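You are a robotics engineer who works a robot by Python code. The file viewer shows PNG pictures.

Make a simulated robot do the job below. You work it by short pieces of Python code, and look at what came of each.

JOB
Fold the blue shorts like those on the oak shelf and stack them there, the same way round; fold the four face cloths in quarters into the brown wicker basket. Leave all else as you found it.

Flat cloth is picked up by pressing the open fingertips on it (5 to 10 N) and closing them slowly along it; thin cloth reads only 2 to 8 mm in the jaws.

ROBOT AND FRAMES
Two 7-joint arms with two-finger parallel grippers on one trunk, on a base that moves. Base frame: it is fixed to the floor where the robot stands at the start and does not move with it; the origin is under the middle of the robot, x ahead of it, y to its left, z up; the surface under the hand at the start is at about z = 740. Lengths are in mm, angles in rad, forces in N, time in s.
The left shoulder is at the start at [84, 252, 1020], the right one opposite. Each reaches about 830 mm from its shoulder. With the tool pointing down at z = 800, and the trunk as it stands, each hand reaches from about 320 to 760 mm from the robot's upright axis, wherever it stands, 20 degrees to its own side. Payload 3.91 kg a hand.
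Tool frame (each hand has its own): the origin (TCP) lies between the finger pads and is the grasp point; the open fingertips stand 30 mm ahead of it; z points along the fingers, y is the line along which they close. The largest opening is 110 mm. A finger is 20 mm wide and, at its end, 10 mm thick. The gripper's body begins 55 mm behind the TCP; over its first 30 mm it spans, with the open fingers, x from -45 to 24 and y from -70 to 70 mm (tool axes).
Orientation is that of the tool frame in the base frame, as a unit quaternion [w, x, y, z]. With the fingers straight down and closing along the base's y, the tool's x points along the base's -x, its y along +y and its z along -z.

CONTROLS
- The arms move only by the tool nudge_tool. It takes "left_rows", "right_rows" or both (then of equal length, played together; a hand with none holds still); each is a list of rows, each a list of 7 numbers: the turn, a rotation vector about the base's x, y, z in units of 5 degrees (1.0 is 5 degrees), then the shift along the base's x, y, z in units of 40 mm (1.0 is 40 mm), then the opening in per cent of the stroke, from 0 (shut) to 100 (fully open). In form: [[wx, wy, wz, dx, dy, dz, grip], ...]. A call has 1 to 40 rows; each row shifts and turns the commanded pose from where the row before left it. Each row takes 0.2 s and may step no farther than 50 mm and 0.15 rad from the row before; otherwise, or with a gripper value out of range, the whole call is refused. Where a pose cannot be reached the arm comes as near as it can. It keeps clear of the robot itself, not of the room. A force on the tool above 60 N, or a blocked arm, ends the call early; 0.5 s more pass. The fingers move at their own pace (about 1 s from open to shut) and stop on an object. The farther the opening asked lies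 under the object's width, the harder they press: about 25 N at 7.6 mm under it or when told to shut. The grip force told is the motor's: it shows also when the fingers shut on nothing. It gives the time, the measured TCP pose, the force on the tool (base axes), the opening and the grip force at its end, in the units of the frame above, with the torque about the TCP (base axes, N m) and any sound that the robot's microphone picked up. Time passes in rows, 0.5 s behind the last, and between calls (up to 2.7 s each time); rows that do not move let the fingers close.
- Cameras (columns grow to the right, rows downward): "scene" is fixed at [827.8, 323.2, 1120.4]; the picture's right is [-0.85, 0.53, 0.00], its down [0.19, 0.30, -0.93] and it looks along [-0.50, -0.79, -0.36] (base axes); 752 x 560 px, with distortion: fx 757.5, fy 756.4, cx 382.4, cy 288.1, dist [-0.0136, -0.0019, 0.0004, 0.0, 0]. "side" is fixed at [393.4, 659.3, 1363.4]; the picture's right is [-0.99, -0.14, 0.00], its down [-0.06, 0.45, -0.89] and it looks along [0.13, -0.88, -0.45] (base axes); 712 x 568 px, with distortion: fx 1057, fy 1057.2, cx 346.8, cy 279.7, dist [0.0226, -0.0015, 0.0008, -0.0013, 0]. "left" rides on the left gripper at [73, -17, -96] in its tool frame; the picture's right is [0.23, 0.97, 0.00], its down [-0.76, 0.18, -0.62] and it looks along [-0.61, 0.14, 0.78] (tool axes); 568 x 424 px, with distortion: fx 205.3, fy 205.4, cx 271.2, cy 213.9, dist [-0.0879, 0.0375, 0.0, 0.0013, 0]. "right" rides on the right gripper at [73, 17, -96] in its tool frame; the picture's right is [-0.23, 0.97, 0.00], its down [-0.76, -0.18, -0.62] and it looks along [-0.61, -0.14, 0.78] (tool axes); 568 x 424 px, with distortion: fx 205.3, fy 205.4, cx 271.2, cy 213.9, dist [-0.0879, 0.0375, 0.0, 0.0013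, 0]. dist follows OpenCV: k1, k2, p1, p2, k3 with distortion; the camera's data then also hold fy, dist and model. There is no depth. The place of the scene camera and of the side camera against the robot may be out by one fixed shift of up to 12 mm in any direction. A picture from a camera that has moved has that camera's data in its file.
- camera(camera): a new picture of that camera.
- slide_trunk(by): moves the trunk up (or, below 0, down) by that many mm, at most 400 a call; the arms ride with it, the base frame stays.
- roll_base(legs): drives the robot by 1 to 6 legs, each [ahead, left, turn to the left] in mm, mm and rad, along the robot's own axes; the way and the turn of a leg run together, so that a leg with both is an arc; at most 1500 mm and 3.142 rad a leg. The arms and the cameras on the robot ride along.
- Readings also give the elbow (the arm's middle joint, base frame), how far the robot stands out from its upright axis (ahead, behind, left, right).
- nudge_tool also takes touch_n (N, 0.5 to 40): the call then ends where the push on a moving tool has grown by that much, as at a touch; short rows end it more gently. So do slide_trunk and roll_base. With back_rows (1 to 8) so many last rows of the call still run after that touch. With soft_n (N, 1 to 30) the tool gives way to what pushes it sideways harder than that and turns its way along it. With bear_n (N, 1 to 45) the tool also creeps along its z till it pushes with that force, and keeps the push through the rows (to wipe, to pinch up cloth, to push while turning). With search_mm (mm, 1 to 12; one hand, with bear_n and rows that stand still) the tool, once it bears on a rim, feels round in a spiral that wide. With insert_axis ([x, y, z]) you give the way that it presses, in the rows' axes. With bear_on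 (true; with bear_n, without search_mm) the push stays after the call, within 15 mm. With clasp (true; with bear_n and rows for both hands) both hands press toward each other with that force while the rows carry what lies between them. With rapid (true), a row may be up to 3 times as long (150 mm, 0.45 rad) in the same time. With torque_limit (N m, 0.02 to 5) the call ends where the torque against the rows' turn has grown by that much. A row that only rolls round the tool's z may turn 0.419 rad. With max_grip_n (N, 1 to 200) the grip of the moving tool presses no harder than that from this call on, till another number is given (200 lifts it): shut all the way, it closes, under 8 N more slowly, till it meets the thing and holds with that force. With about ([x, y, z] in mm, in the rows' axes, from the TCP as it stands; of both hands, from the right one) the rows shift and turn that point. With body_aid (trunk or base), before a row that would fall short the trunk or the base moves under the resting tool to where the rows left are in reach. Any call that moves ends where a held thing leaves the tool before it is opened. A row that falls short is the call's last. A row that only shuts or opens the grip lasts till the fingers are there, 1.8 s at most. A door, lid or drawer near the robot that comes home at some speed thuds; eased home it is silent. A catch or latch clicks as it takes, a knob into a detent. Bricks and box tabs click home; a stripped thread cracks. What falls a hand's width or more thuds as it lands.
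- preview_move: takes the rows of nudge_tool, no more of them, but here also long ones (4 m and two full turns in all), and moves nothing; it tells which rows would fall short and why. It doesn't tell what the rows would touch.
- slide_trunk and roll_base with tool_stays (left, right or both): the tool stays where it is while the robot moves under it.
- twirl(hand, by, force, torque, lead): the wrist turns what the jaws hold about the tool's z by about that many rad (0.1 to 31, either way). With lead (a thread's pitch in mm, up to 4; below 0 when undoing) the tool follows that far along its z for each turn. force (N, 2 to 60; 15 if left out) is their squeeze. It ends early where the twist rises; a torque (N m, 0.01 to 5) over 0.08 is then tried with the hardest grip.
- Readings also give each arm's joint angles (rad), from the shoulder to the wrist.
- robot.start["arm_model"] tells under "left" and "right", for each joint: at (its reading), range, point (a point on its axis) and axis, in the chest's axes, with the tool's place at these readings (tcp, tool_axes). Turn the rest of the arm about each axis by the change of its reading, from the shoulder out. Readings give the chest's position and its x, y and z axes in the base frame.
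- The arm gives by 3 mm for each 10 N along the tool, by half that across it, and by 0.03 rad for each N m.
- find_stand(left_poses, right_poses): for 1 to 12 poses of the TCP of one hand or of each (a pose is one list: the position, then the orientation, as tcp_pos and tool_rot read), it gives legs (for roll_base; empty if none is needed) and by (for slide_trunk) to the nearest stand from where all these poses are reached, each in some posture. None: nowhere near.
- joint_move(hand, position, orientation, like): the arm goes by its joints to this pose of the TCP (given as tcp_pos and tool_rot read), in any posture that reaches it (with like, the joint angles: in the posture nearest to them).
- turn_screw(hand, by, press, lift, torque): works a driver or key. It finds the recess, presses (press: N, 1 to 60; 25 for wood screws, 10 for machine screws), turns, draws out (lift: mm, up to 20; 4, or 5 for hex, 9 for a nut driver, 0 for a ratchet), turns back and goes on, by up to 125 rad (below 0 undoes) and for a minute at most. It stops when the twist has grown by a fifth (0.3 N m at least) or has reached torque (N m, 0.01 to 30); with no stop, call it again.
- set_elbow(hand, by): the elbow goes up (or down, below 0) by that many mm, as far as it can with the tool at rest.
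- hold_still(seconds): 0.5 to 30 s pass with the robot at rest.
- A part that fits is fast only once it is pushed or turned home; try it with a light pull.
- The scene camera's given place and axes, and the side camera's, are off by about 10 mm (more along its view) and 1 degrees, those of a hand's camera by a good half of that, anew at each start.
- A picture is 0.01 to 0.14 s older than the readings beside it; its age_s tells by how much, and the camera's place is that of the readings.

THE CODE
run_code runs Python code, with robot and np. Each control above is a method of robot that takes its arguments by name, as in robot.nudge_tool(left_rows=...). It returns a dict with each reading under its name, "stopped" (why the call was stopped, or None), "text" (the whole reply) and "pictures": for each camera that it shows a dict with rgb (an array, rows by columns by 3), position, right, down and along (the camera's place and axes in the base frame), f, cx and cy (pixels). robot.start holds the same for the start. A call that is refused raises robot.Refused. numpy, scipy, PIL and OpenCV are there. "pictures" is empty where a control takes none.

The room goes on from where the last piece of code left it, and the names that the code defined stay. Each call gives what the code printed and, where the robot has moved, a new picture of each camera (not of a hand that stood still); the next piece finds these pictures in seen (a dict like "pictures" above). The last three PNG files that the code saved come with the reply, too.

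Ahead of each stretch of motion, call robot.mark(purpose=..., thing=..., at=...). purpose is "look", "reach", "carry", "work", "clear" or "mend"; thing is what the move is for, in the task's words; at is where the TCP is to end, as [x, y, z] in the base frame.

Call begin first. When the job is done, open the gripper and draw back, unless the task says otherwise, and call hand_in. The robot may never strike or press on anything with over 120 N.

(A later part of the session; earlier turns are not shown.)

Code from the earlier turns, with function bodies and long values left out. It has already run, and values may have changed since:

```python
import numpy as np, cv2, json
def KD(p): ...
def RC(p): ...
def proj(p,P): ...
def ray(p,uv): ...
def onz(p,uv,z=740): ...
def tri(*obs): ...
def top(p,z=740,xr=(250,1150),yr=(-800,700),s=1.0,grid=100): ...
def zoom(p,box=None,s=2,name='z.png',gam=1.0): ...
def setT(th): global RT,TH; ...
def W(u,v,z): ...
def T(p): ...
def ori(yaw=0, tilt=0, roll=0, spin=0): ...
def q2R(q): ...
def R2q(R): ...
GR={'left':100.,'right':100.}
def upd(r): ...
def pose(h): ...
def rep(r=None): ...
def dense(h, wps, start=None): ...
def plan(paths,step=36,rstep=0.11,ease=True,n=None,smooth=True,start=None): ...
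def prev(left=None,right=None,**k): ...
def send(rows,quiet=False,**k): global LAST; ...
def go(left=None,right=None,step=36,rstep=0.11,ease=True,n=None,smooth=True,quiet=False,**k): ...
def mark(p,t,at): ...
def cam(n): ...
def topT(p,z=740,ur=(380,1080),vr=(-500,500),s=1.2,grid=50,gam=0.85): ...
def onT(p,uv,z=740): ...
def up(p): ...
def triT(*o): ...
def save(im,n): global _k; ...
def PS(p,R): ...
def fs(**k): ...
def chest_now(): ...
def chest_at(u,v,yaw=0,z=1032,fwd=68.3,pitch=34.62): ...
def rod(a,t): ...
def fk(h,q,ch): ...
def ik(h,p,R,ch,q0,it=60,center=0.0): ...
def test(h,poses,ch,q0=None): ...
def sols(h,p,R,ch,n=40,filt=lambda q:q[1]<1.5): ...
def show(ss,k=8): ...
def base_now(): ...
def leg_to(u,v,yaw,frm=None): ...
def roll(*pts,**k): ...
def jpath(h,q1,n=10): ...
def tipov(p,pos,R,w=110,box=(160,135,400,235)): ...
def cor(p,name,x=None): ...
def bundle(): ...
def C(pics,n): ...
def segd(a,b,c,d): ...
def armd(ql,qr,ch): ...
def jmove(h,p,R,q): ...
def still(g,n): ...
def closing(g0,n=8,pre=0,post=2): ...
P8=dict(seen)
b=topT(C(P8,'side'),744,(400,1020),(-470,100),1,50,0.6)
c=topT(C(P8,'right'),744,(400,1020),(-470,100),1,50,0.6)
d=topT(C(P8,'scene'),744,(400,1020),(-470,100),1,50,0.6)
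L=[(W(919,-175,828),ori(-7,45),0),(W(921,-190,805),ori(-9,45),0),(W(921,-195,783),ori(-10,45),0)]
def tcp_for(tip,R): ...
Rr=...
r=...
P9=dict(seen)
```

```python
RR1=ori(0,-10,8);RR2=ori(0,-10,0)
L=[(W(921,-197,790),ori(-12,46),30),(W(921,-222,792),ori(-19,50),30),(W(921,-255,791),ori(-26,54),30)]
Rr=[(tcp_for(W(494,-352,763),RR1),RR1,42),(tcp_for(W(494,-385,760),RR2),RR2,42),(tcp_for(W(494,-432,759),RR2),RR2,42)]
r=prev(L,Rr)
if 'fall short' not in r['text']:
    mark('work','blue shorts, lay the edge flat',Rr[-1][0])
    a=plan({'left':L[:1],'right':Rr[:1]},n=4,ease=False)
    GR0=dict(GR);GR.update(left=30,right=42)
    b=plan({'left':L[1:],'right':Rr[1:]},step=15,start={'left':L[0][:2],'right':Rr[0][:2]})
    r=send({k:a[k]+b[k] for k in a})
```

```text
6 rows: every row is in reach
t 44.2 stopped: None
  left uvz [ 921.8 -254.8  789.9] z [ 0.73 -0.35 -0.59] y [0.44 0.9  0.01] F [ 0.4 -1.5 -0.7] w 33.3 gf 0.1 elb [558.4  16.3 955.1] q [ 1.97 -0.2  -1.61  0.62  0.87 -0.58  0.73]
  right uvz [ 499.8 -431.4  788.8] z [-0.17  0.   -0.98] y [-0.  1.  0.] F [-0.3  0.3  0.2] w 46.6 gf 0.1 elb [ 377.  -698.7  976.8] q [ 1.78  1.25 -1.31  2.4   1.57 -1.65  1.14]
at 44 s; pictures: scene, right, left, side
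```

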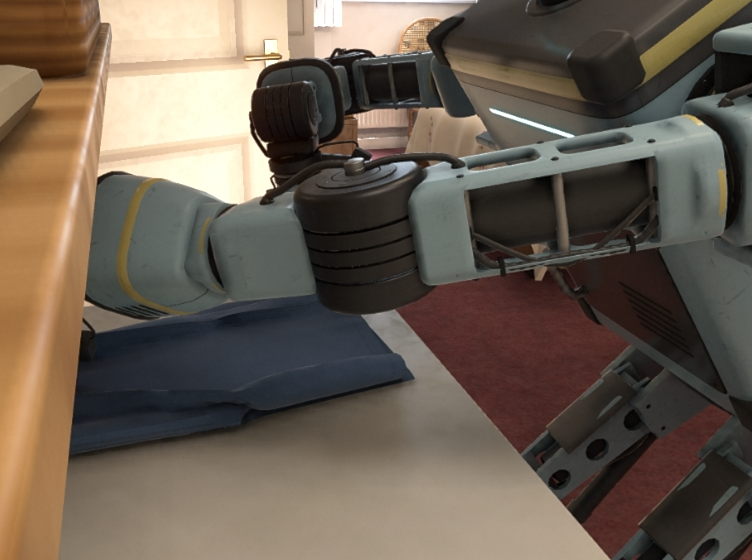

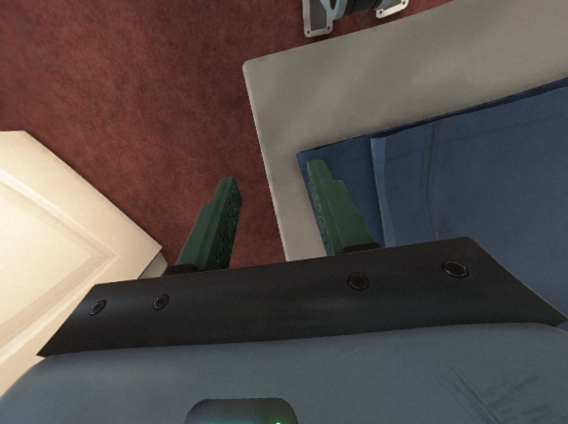

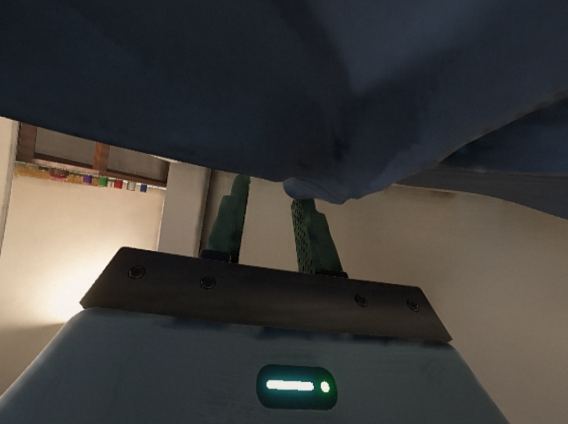

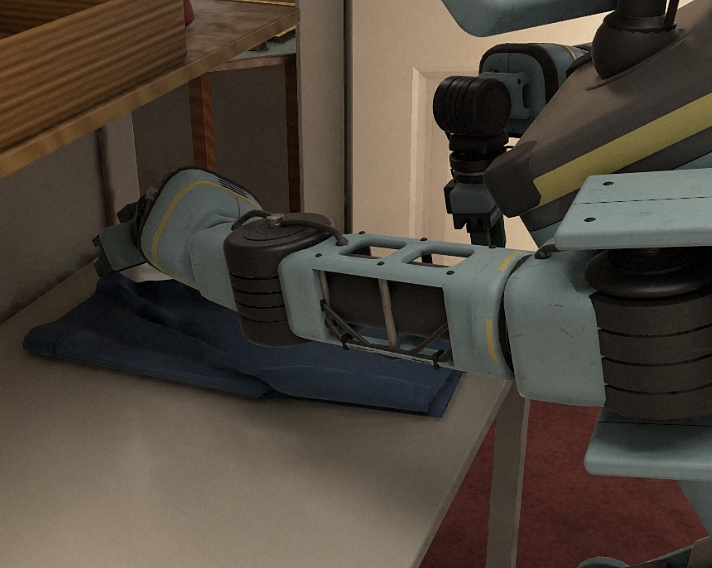

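```python
L=[(W(895,-245,835),ori(-22,50),45),(W(700,-140,915),ori(-12,22),60)]
Rr=[(W(510,-425,835),ori(0,-8),50),(W(590,-350,900),ori(8,2),60)]
r=prev(L,Rr)
if 'fall short' not in r['text']:
    mark('clear','blue shorts',L[-1][0]);r=go(L,Rr)
P10={k:cam(k) for k in('left','right','side','scene')}
a=topT(C(P10,'left'),748,(400,1020),(-470,50),1.3,50,0.55);b=topT(C(P10,'right'),748,(400,1020),(-470,50),1.3,50,0.55)
save(np.hstack([a,b]),'t.png')
```

```text
10 rows: every row is in reach
t 46.7 stopped: None
  left uvz [ 699.2 -139.7  915.2] z [ 0.37 -0.08 -0.92] y [0.21 0.98 0.  ] F [ 0.3 -1.  -0.5] w 66.0 gf 0.0 elb [ 570.7  176.5 1050.9] q [ 2.25  0.28 -1.46  1.76  1.3  -1.57  1.25]
  right uvz [ 589.8 -349.6  899.7] z [ 0.03 -0.   -1.  ] y [-0.13  0.99 -0.01] F [-0.2 -0.1  0.1] w 64.3 gf 0.0 elb [ 483.1 -630.7 1012.9] q [ 2.09  0.88 -1.25  2.2   1.66 -1.81  1.19]
at 47 s; pictures: scene, right, left, side, t_21.png
```

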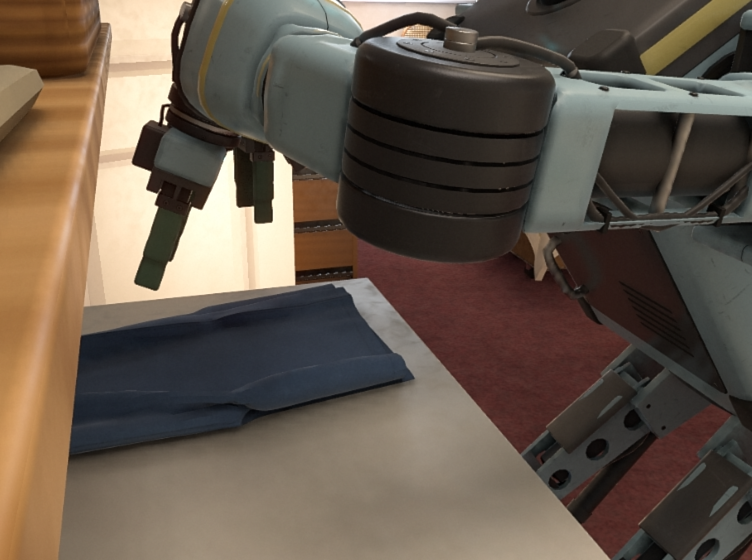

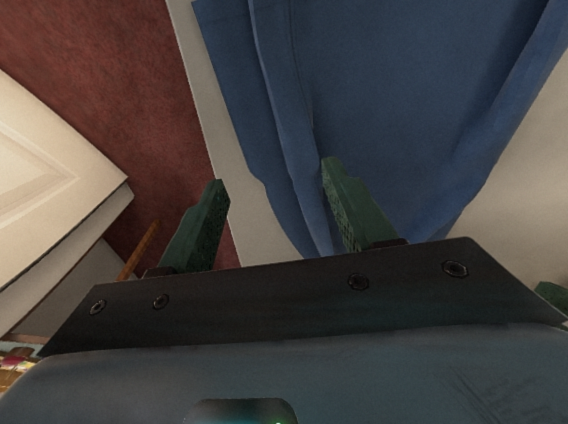

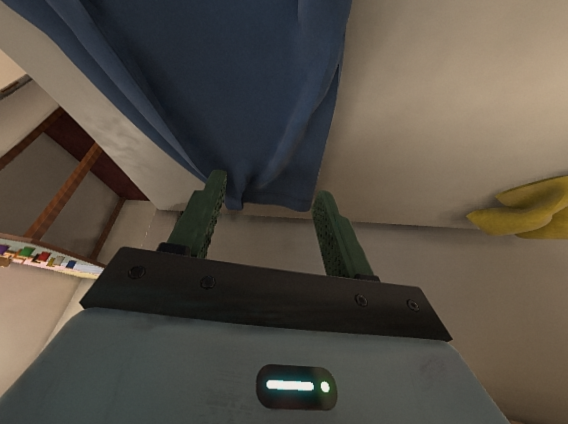

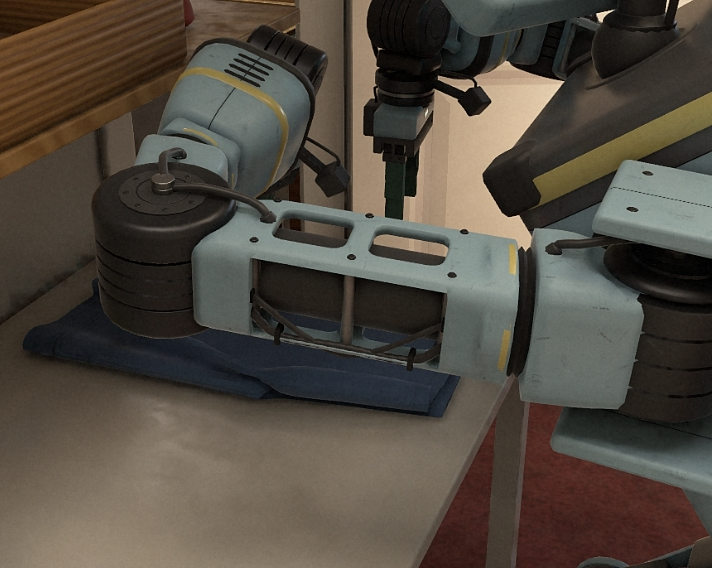

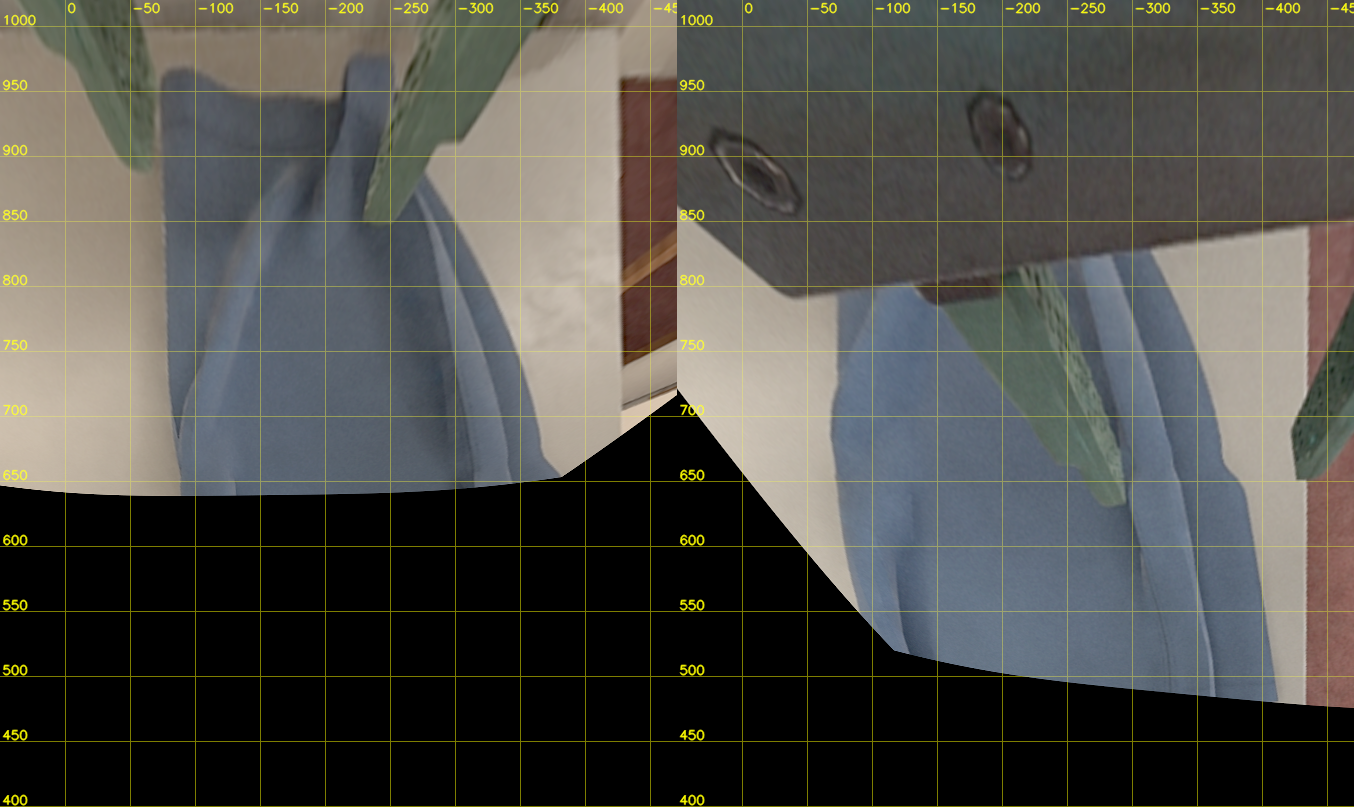

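```python
def enh(p,box,s=4,name='a.png',lo=1,hi=99,mask=None):
    q=dict(p);im=p['rgb'].astype(float);c=im[box[1]:box[3],box[0]:box[2]]
    g=c.mean(2);m=np.ones(g.shape,bool) if mask is None else mask(c)
    a,b=np.percentile(g[m],[lo,hi]);G=im.mean(2,keepdims=True)
    G2=np.clip((G-a)/(b-a),0,1.2)*170+30
    q['rgb']=np.clip(im/np.maximum(G,1)*G2,0,255).astype(np.uint8);return zoom(q,box,s,name)
blue=lambda c:(c[...,2]>c[...,0]*1.15)&(c[...,2]>c[...,1])
enh(P10['right'],(170,0,568,270),3.5,'a.png',mask=blue)
enh(P10['left'],(0,0,380,230),3.5,'b.png',mask=blue)
enh(P10['scene'],(60,270,430,470),3.8,'c.png',mask=blue);
```

```text
at 47 s; pictures: a_22.png, b_23.png, c_24.png
```

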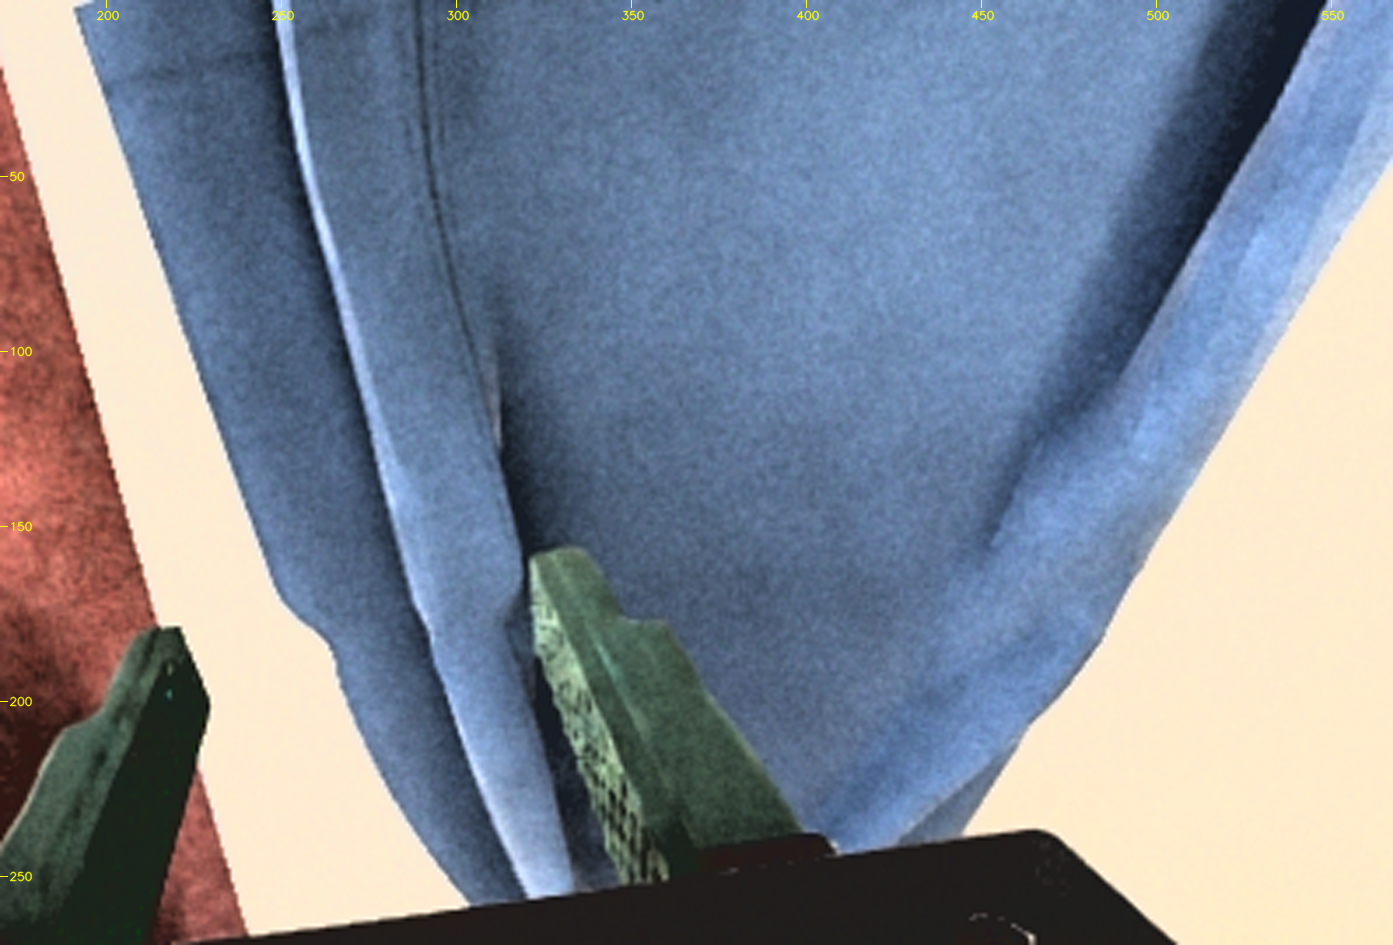

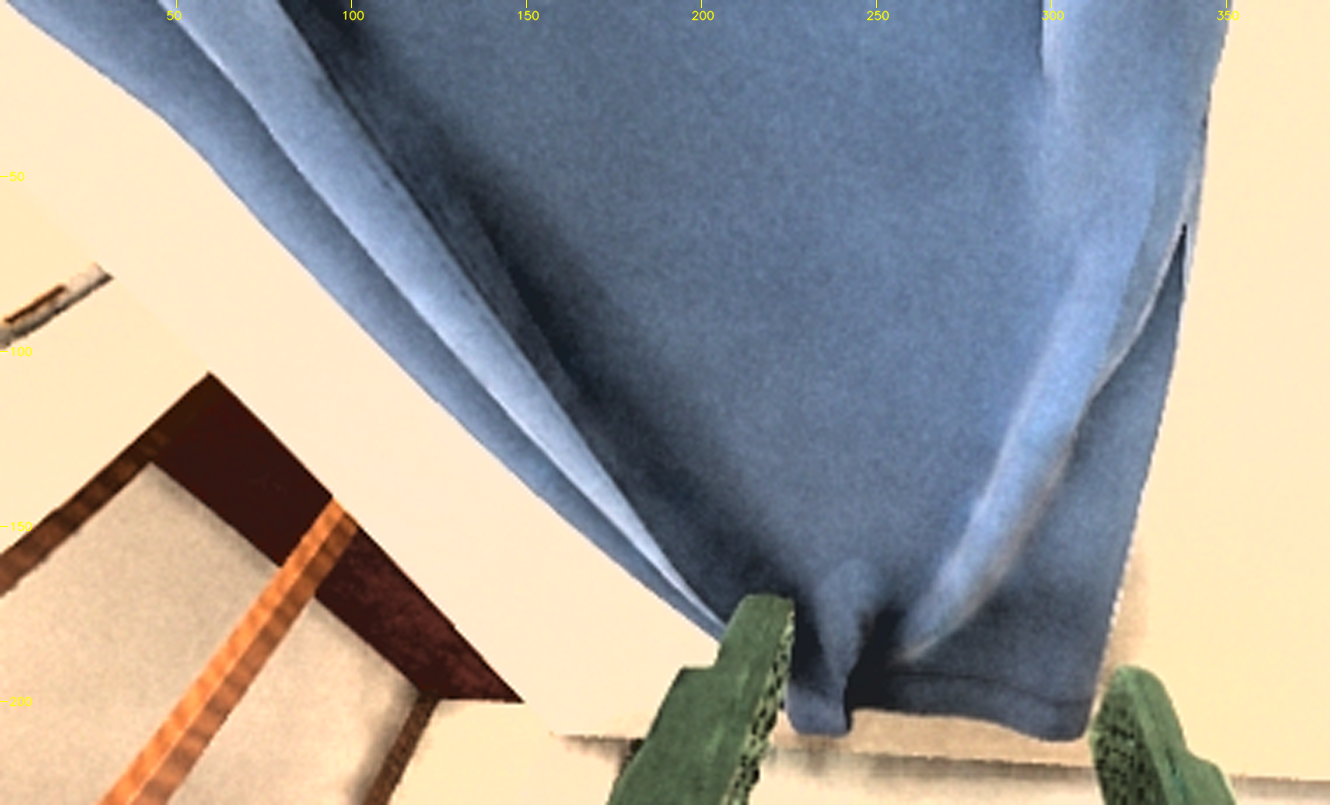

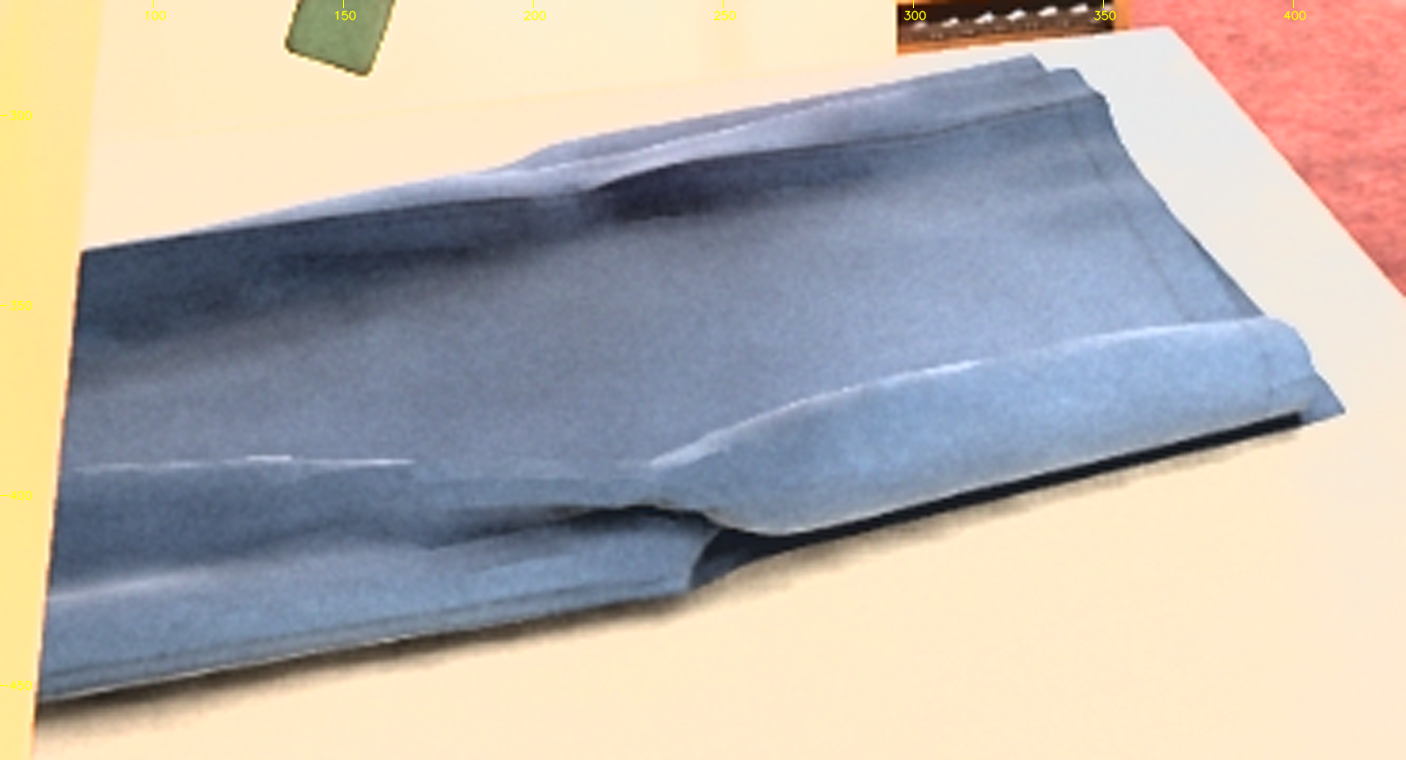

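```python
def epi(pa,uvs,pb,poly,zr=(735,900)):
    poly=np.array(poly,float);dense_=np.vstack([np.linspace(poly[i],poly[i+1],60) for i in range(len(poly)-1)]);out=[]
    for uv in uvs:
        d=ray(pa,uv)[0];zs=np.arange(zr[0],zr[1],0.5);X=pa['position']+d*((zs-pa['position'][2])/d[2])[:,None]
        D=np.linalg.norm(proj(pb,X)[:,None]-dense_[None],axis=2).min(1);i=D.argmin();out.append(T(X[i]));print(uv,T(X[i]),round(D[i],1))
    return out
seam_sc=[(350,295),(300,305),(260,310),(235,313),(216,320),(150,327),(82,336)]
epi(C(P10,'right'),[(289,0),(295,55),(303,85),(311,110),(314,140),(318,165),(322,195),(333,255)],C(P10,'scene'),seam_sc)
print()
epi(C(P10,'left'),[(78,0),(110,42),(140,85),(165,120),(190,155),(205,175)],C(P10,'scene'),seam_sc)
print('pleat')
epi(C(P10,'right'),[(545,5),(515,65),(492,110)],C(P10,'scene'),[(395,353),(350,358),(300,367),(260,379),(232,392)])
print(onT(C(P10,'right'),[(191,2),(225,100),(250,170),(263,185),(303,257)],744))
```

```text
(289, 0) [ 489.6 -329.7  761. ] 0.2
(295, 55) [ 525.  -325.4  759. ] 0.3
(303, 85) [ 549.5 -318.4  760.5] 0.2
(311, 110) [ 572.3 -310.6  763. ] 0.2
(314, 140) [ 603.2 -306.8  764.5] 0.2
(318, 165) [ 633.6 -301.1  764.5] 0.1
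(322, 195) [ 677.3 -293.6  764. ] 0.4
(333, 255) [ 791.2 -269.4  772.5] 0.2

(78, 0) [ 642.8 -306.4  759.5] 0.1
(110, 42) [ 665.6 -299.9  761. ] 0.2
(140, 85) [ 700.4 -291.   764.5] 0.3
(165, 120) [ 738.3 -278.4  770. ] 0.2
(190, 155) [ 789.3 -263.1  775.5] 0.2
(205, 175) [ 796.8 -236.8  803.5] 17.6
pleat
(545, 5) [ 519.5 -146.7  768.5] 0.2
(515, 65) [ 550.3 -140.7  771. ] 0.1
(492, 110) [ 583.5 -136.2  771.5] 0.2
[[ 480.6 -412.8  744. ]
 [ 558.2 -400.5  744. ]
 [ 644.2 -386.   744. ]
 [ 668.5 -371.5  744. ]
 [ 828.6 -315.   744. ]]
at 47 s; pictures: none, as the robot has not moved
```

```python
Rc=ori(11,0,0,-90)
Rr=[(W(562,-288,815),Rc,100),(W(561,-291,783),Rc,100)]
R2=[(W(575,-400,782),ori(9,0,0,-90),100)]
r=prev(None,Rr+R2)
if 'fall short' not in r['text']:
    mark('mend','blue shorts, turned-back side seam',Rr[-1][0]);r=go(right=Rr,step=30,rstep=0.13)
    Q=cam('right');zoom(Q,(100,60,460,300),3,'a.png',0.6)
```

```text
20 rows: every row is in reach
t 50.1 stopped: None
  left uvz [ 699.1 -140.2  915. ] z [ 0.37 -0.08 -0.92] y [0.21 0.98 0.  ] F [-0.4 -1.  -0.5] w 66.0 gf 0.0 elb [ 571.1  175.7 1051. ] q [ 2.26  0.28 -1.46  1.75  1.3  -1.57  1.25]
  right uvz [ 560.7 -292.   782.2] z [-0.    0.01 -1.  ] y [-0.98 -0.19  0.  ] F [-0.1 -0.1  0. ] w 109.2 gf 0.0 elb [ 505.8 -595.6  953. ] q [ 1.9   0.75 -1.44  2.25  1.38 -1.65 -0.28]
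at 50 s; pictures: scene, right, side, a_25.png
```

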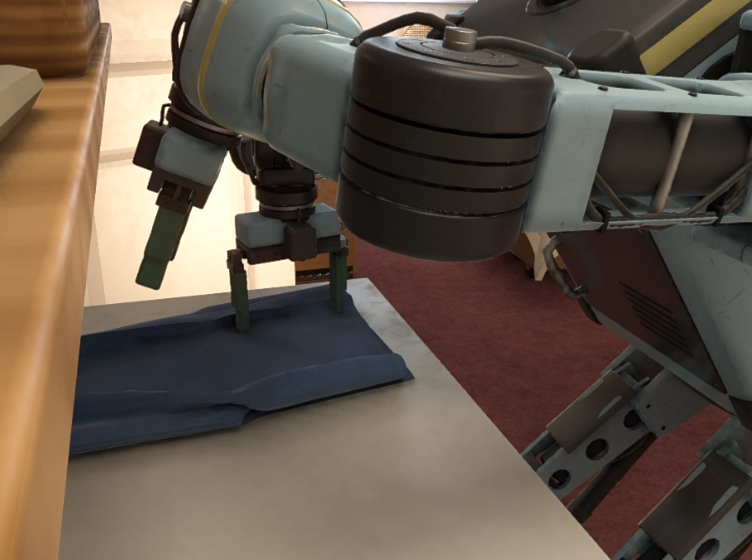

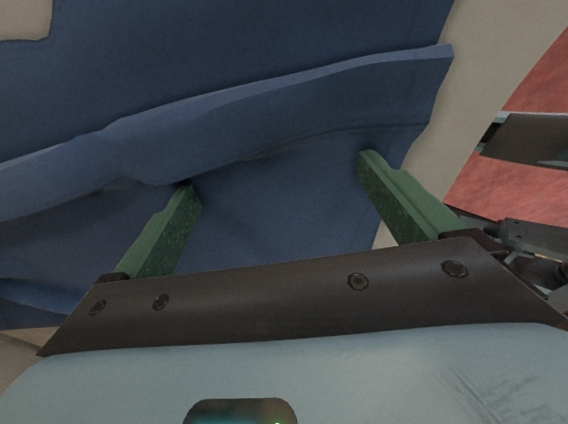

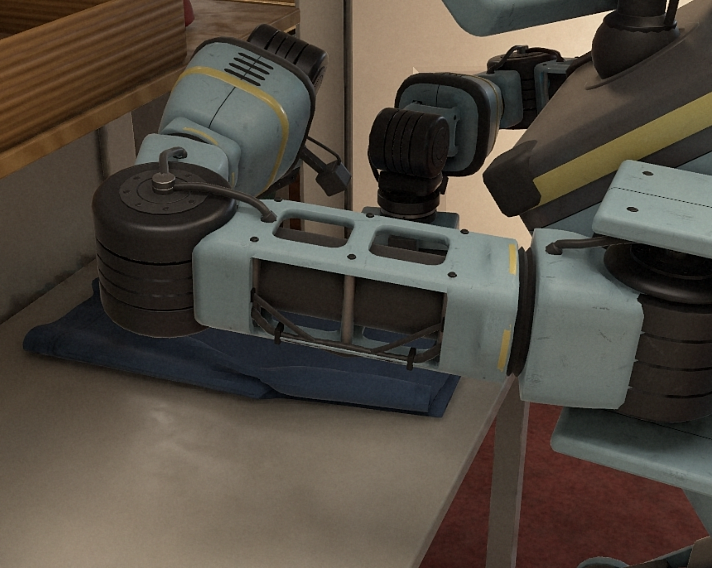

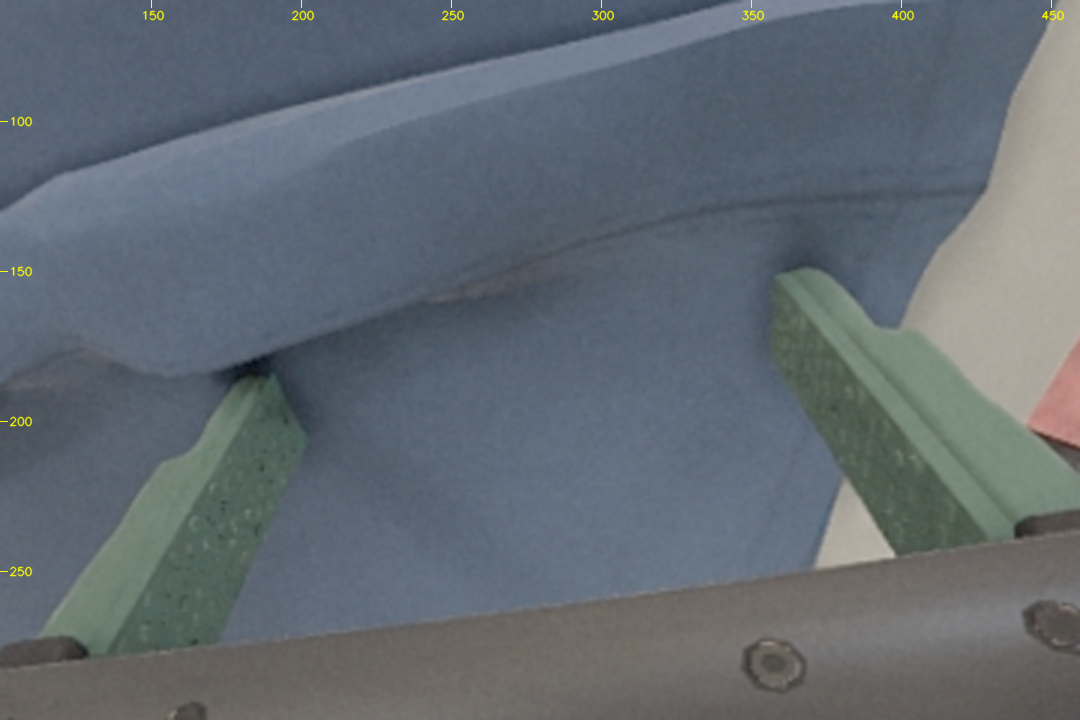

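```python
mark('mend','blue shorts, turned-back side seam',W(568,-345,781))
r=go(right=[(W(563,-305,780.5),Rc,100),(W(568,-345,780.5),Rc,100)],step=12)
Q=cam('right');Q2=cam('scene');Q3=cam('left')
enh(Q2,(60,270,430,470),3,'c.png',mask=blue);
```

```text
t 51.6 stopped: None
  left uvz [ 699.  -140.   915.1] z [ 0.37 -0.08 -0.92] y [0.21 0.98 0.  ] F [-0.2 -0.8 -0.3] w 66.0 gf 0.1 elb [ 571.1  175.7 1051. ] q [ 2.26  0.28 -1.46  1.75  1.3  -1.57  1.25]
  right uvz [ 568.3 -344.4  782.1] z [-0. -0. -1.] y [-0.98 -0.19  0.01] F [-0.4  0.1  0.7] w 109.3 gf 0.1 elb [ 470.  -636.2  961. ] q [ 1.89  0.91 -1.42  2.26  1.39 -1.63 -0.42]
at 52 s; pictures: scene, right, side, c_26.png
```

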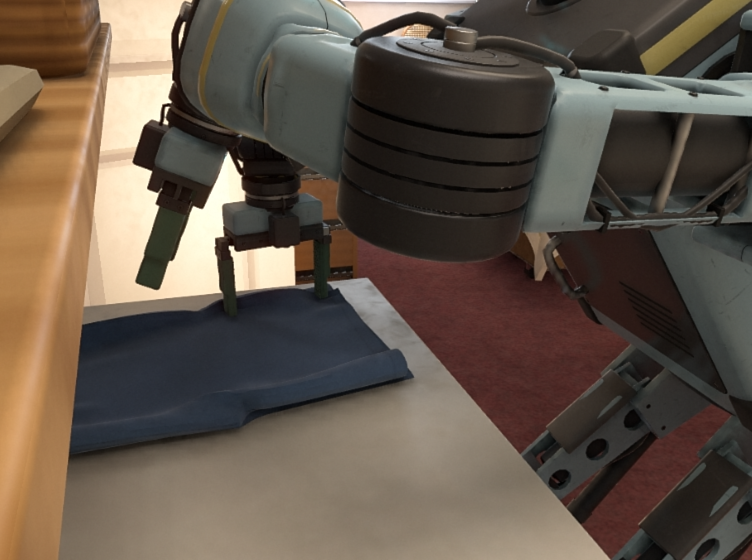

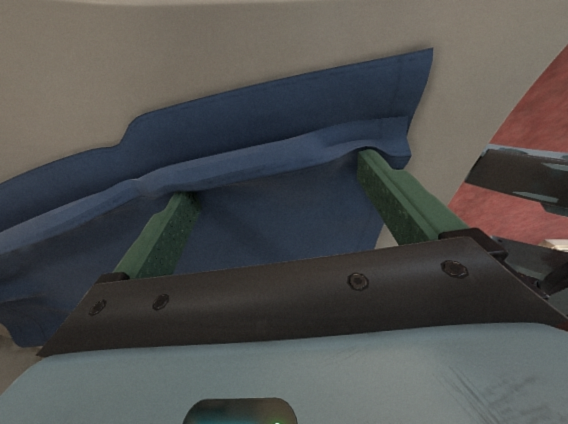

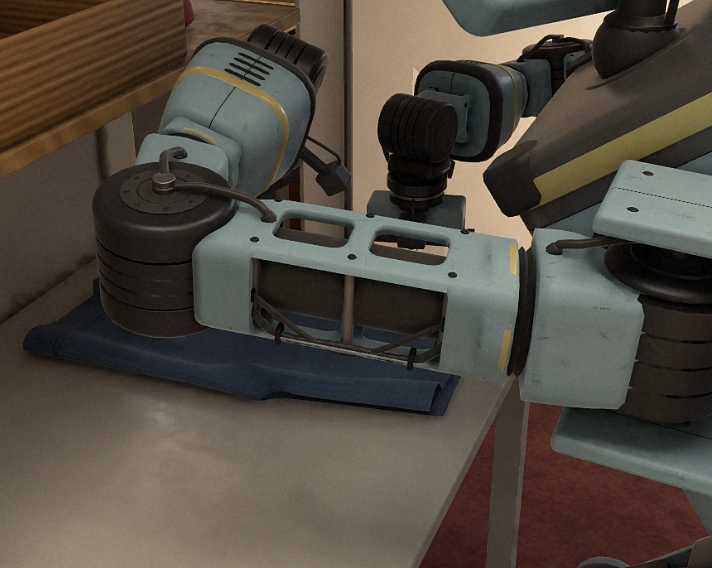

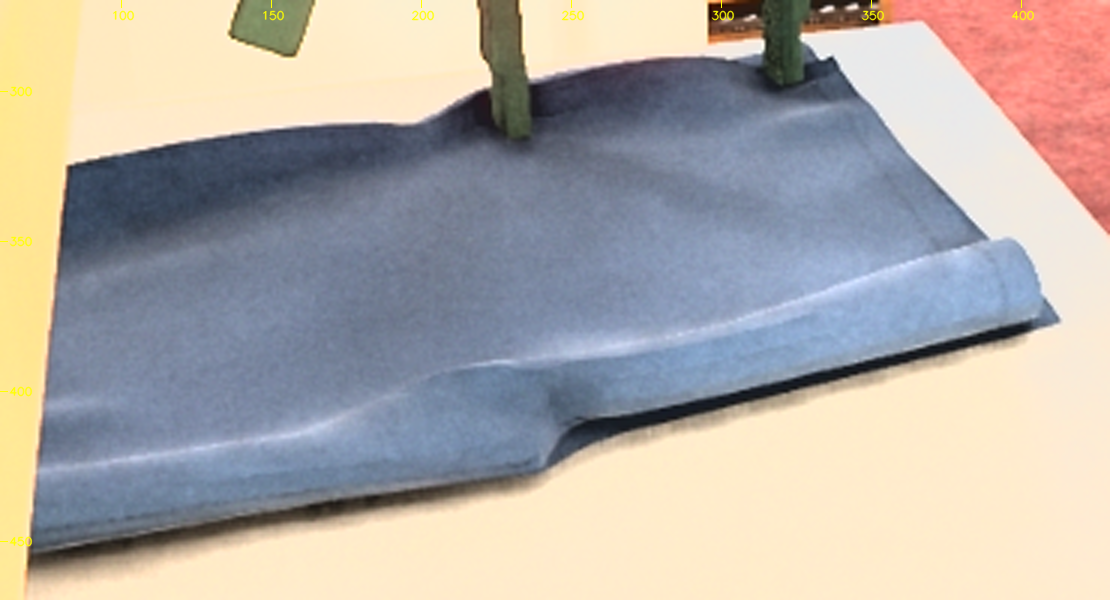

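```python
print(onT(C(seen,'right'),[(432,47),(135,118),(120,146)],744))
mark('mend','blue shorts, turned-back side seam',W(573,-392,783))
r=go(right=[(W(573,-392,783),ori(10,0,0,-90),100)],step=12)
Q=cam('right');Q2=cam('scene');Q3=cam('left')
print(onT(cor(Q,'right'),[(432,47)],744))
a=enh(Q2,(60,270,430,470),3,None,mask=blue);b=enh(Q3,(0,0,370,230),3,None,mask=blue);save(np.vstack([a,b]),'a.png')
```

```text
[[ 486.8 -414.5  744. ]
 [ 650.2 -386.3  744. ]
 [ 667.9 -369.8  744. ]]
t 53.2 stopped: None
  left uvz [ 699.  -140.   915.1] z [ 0.37 -0.08 -0.92] y [0.21 0.98 0.  ] F [-0.  -1.  -0.5] w 66.0 gf 0.2 elb [ 571.1  175.7 1051. ] q [ 2.26  0.28 -1.46  1.75  1.3  -1.57  1.25]
  right uvz [ 573.2 -392.3  782.1] z [-0.  0. -1.] y [-0.98 -0.18  0.  ] F [0.1 0.  0.2] w 109.2 gf 0.1 elb [ 433.  -667.6  973. ] q [ 1.89  1.06 -1.42  2.26  1.41 -1.58 -0.56]
[[ 491.2 -461.   744. ]]
at 53 s; pictures: scene, right, side, a_27.png
```

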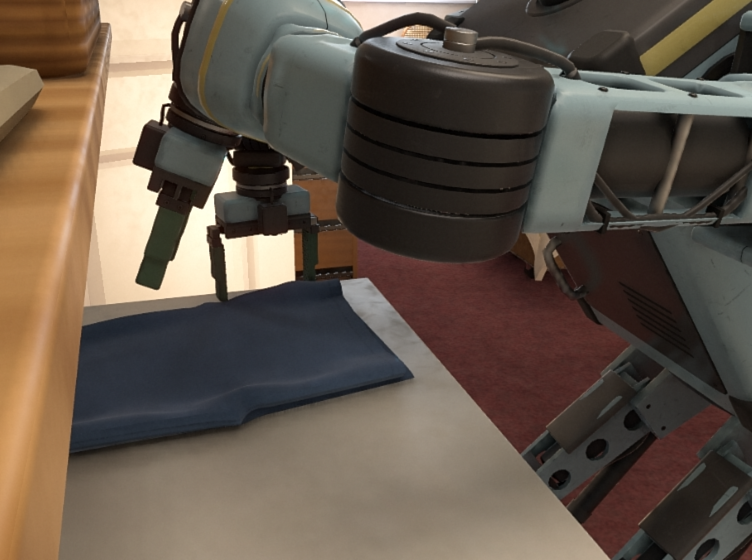

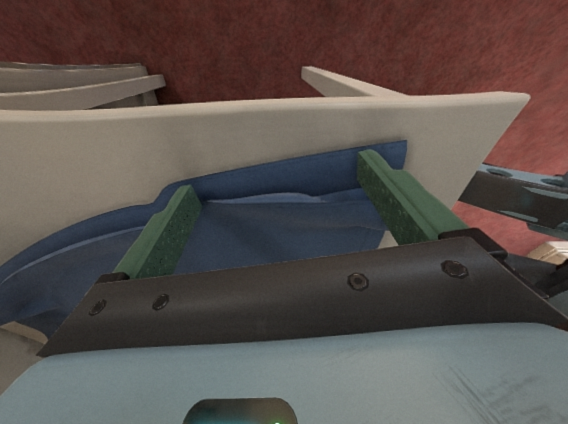

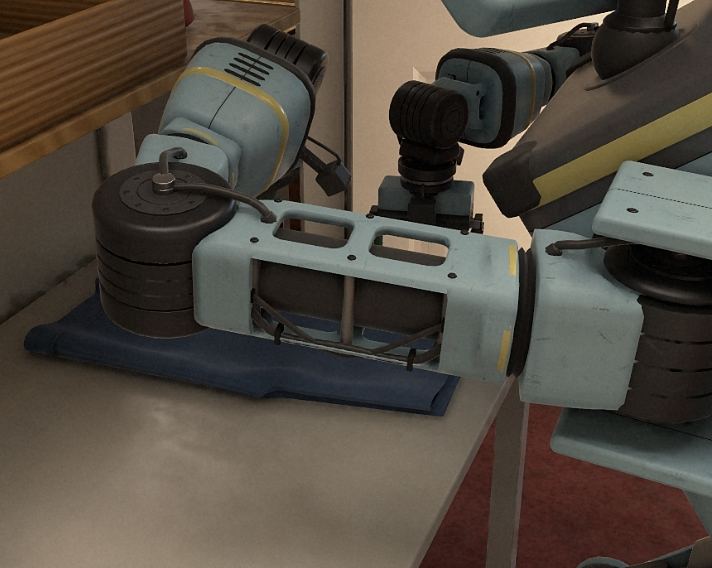

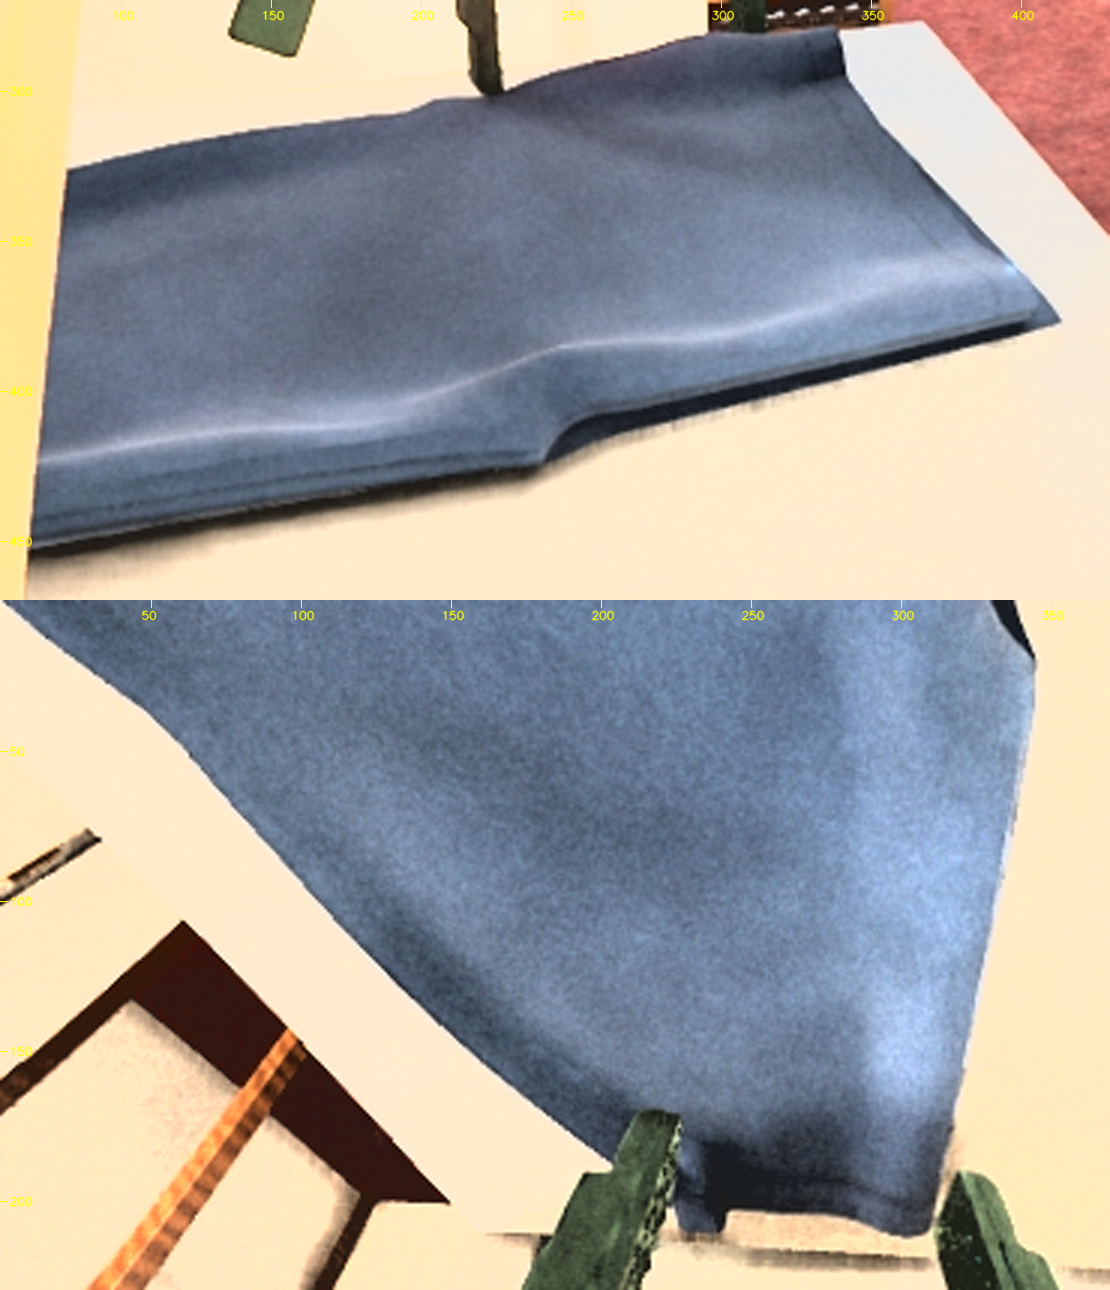

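```python
P11={k:cam(k) for k in('left','right','side','scene')}
enh(P11['right'],(0,110,440,350),3.3,'a.png',mask=blue)
a=topT(C(P11,'left'),750,(420,1020),(-470,0),1.2,50,0.55);b=topT(C(P11,'scene'),750,(420,1020),(-470,0),1.2,50,0.55);c=topT(C(P11,'side'),750,(420,1020),(-470,0),1.2,50,0.55)
save(np.hstack([a,b,c]),'t.png')
```

```text
at 53 s; pictures: a_28.png, t_29.png
```

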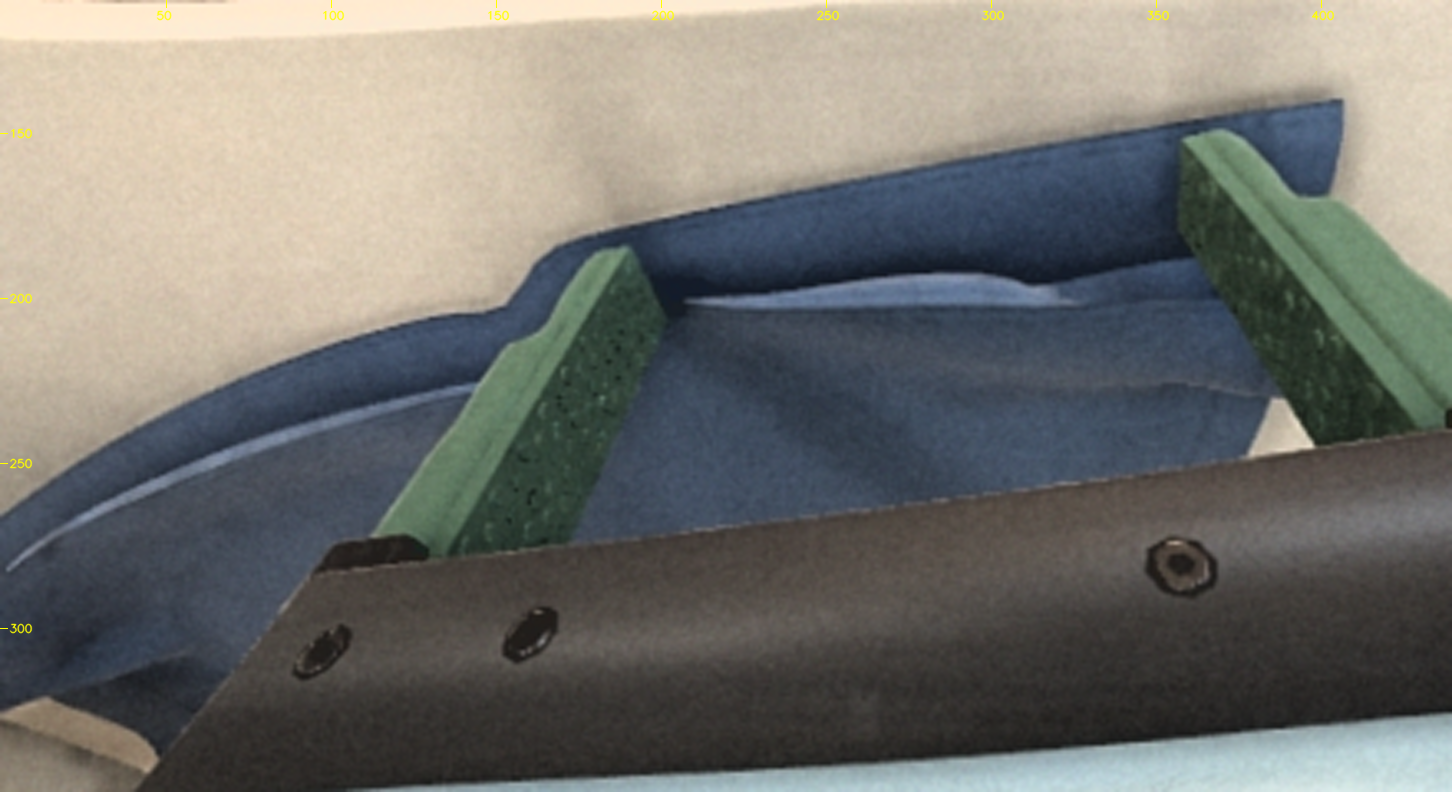

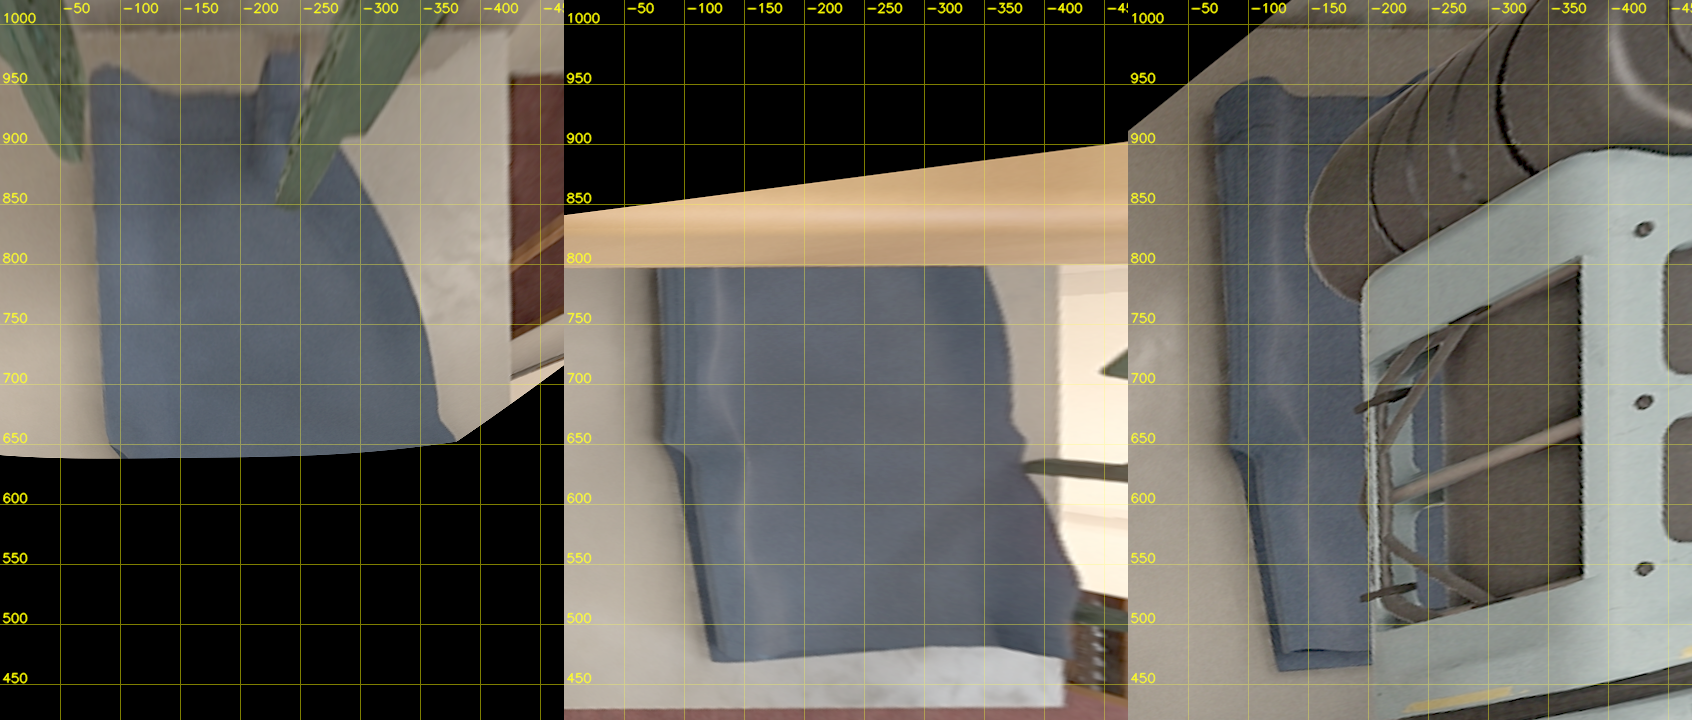

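```python
Rs=ori(8,36,0,-90);RL=ori(3,0,0,90)
Rr=[(W(600,-380,825),ori(10,5,0,-90),70),(W(800,-250,825),ori(9,28,0,-90),15),(W(895,-188,803),Rs,0),(W(902,-184,784),Rs,0)]
L=[(W(680,-110,905),ori(-8,16,0,25),70),(W(640,-50,880),ori(0,5,0,70),82),(W(630,-40,872),ori(3,0,0,85),82),(W(630,-40,870),RL,82)]
R2=[(W(906,-285,783),Rs,0)]
r=prev(L+[L[-1]],Rr+R2)
test('right',[w[:2] for w in Rr+R2],chest_now())
if 'fall short' not in r['text']:
    mark('mend','blue shorts, curled waist corner',Rr[-1][0]);r=go(L,Rr,step=32,rstep=0.13)
```

```text
18 rows: every row is in reach
right [ 600. -380.  825.] err 0.0 0.0 q [ 1.97  1.02 -1.36  2.24  1.44 -1.62 -0.54] elbow [ 448. -659.  987.] wrist [ 584. -383. 1014.]
right [ 800. -250.  825.] err 0.0 0.0 q [ 1.99  0.51 -1.4   1.64  1.01 -1.38 -0.59] elbow [ 551. -527.  971.] wrist [ 712. -264.  993.]
right [ 895. -188.  803.] err 0.0 0.0 q [ 1.98  0.21 -1.43  1.14  0.88 -1.15 -0.69] elbow [ 575. -431.  960.] wrist [ 784. -204.  957.]
right [ 902. -184.  784.] err 0.0 0.0 q [ 1.95  0.17 -1.44  1.07  0.87 -1.1  -0.71] elbow [ 575. -419.  952.] wrist [ 791. -200.  938.]
right [ 906. -285.  783.] err 0.0 0.0 q [ 1.94  0.42 -1.42  1.21  0.93 -1.06 -0.81] elbow [ 558. -498.  951.] wrist [ 795. -300.  937.]
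t 56.8 stopped: None
  left uvz [630.5 -40.4 870.3] z [-0.01  0.   -1.  ] y [ 1.    0.05 -0.01] F [-0.3  0.1 -0.1] w 91.0 gf 0.1 elb [ 546.4  254.  1031. ] q [ 2.19  0.52 -1.48  1.92  1.63 -1.67 -0.13]
  right uvz [ 901.7 -183.3  784.2] z [ 0.58  0.08 -0.81] y [-0.8  -0.11 -0.59] F [-0.3 -0.2 -0.3] w 0.0 gf 19.1 elb [ 573.9 -418.4  951. ] q [ 1.95  0.17 -1.43  1.06  0.86 -1.11 -0.71]
at 57 s; pictures: scene, right, left, side
```

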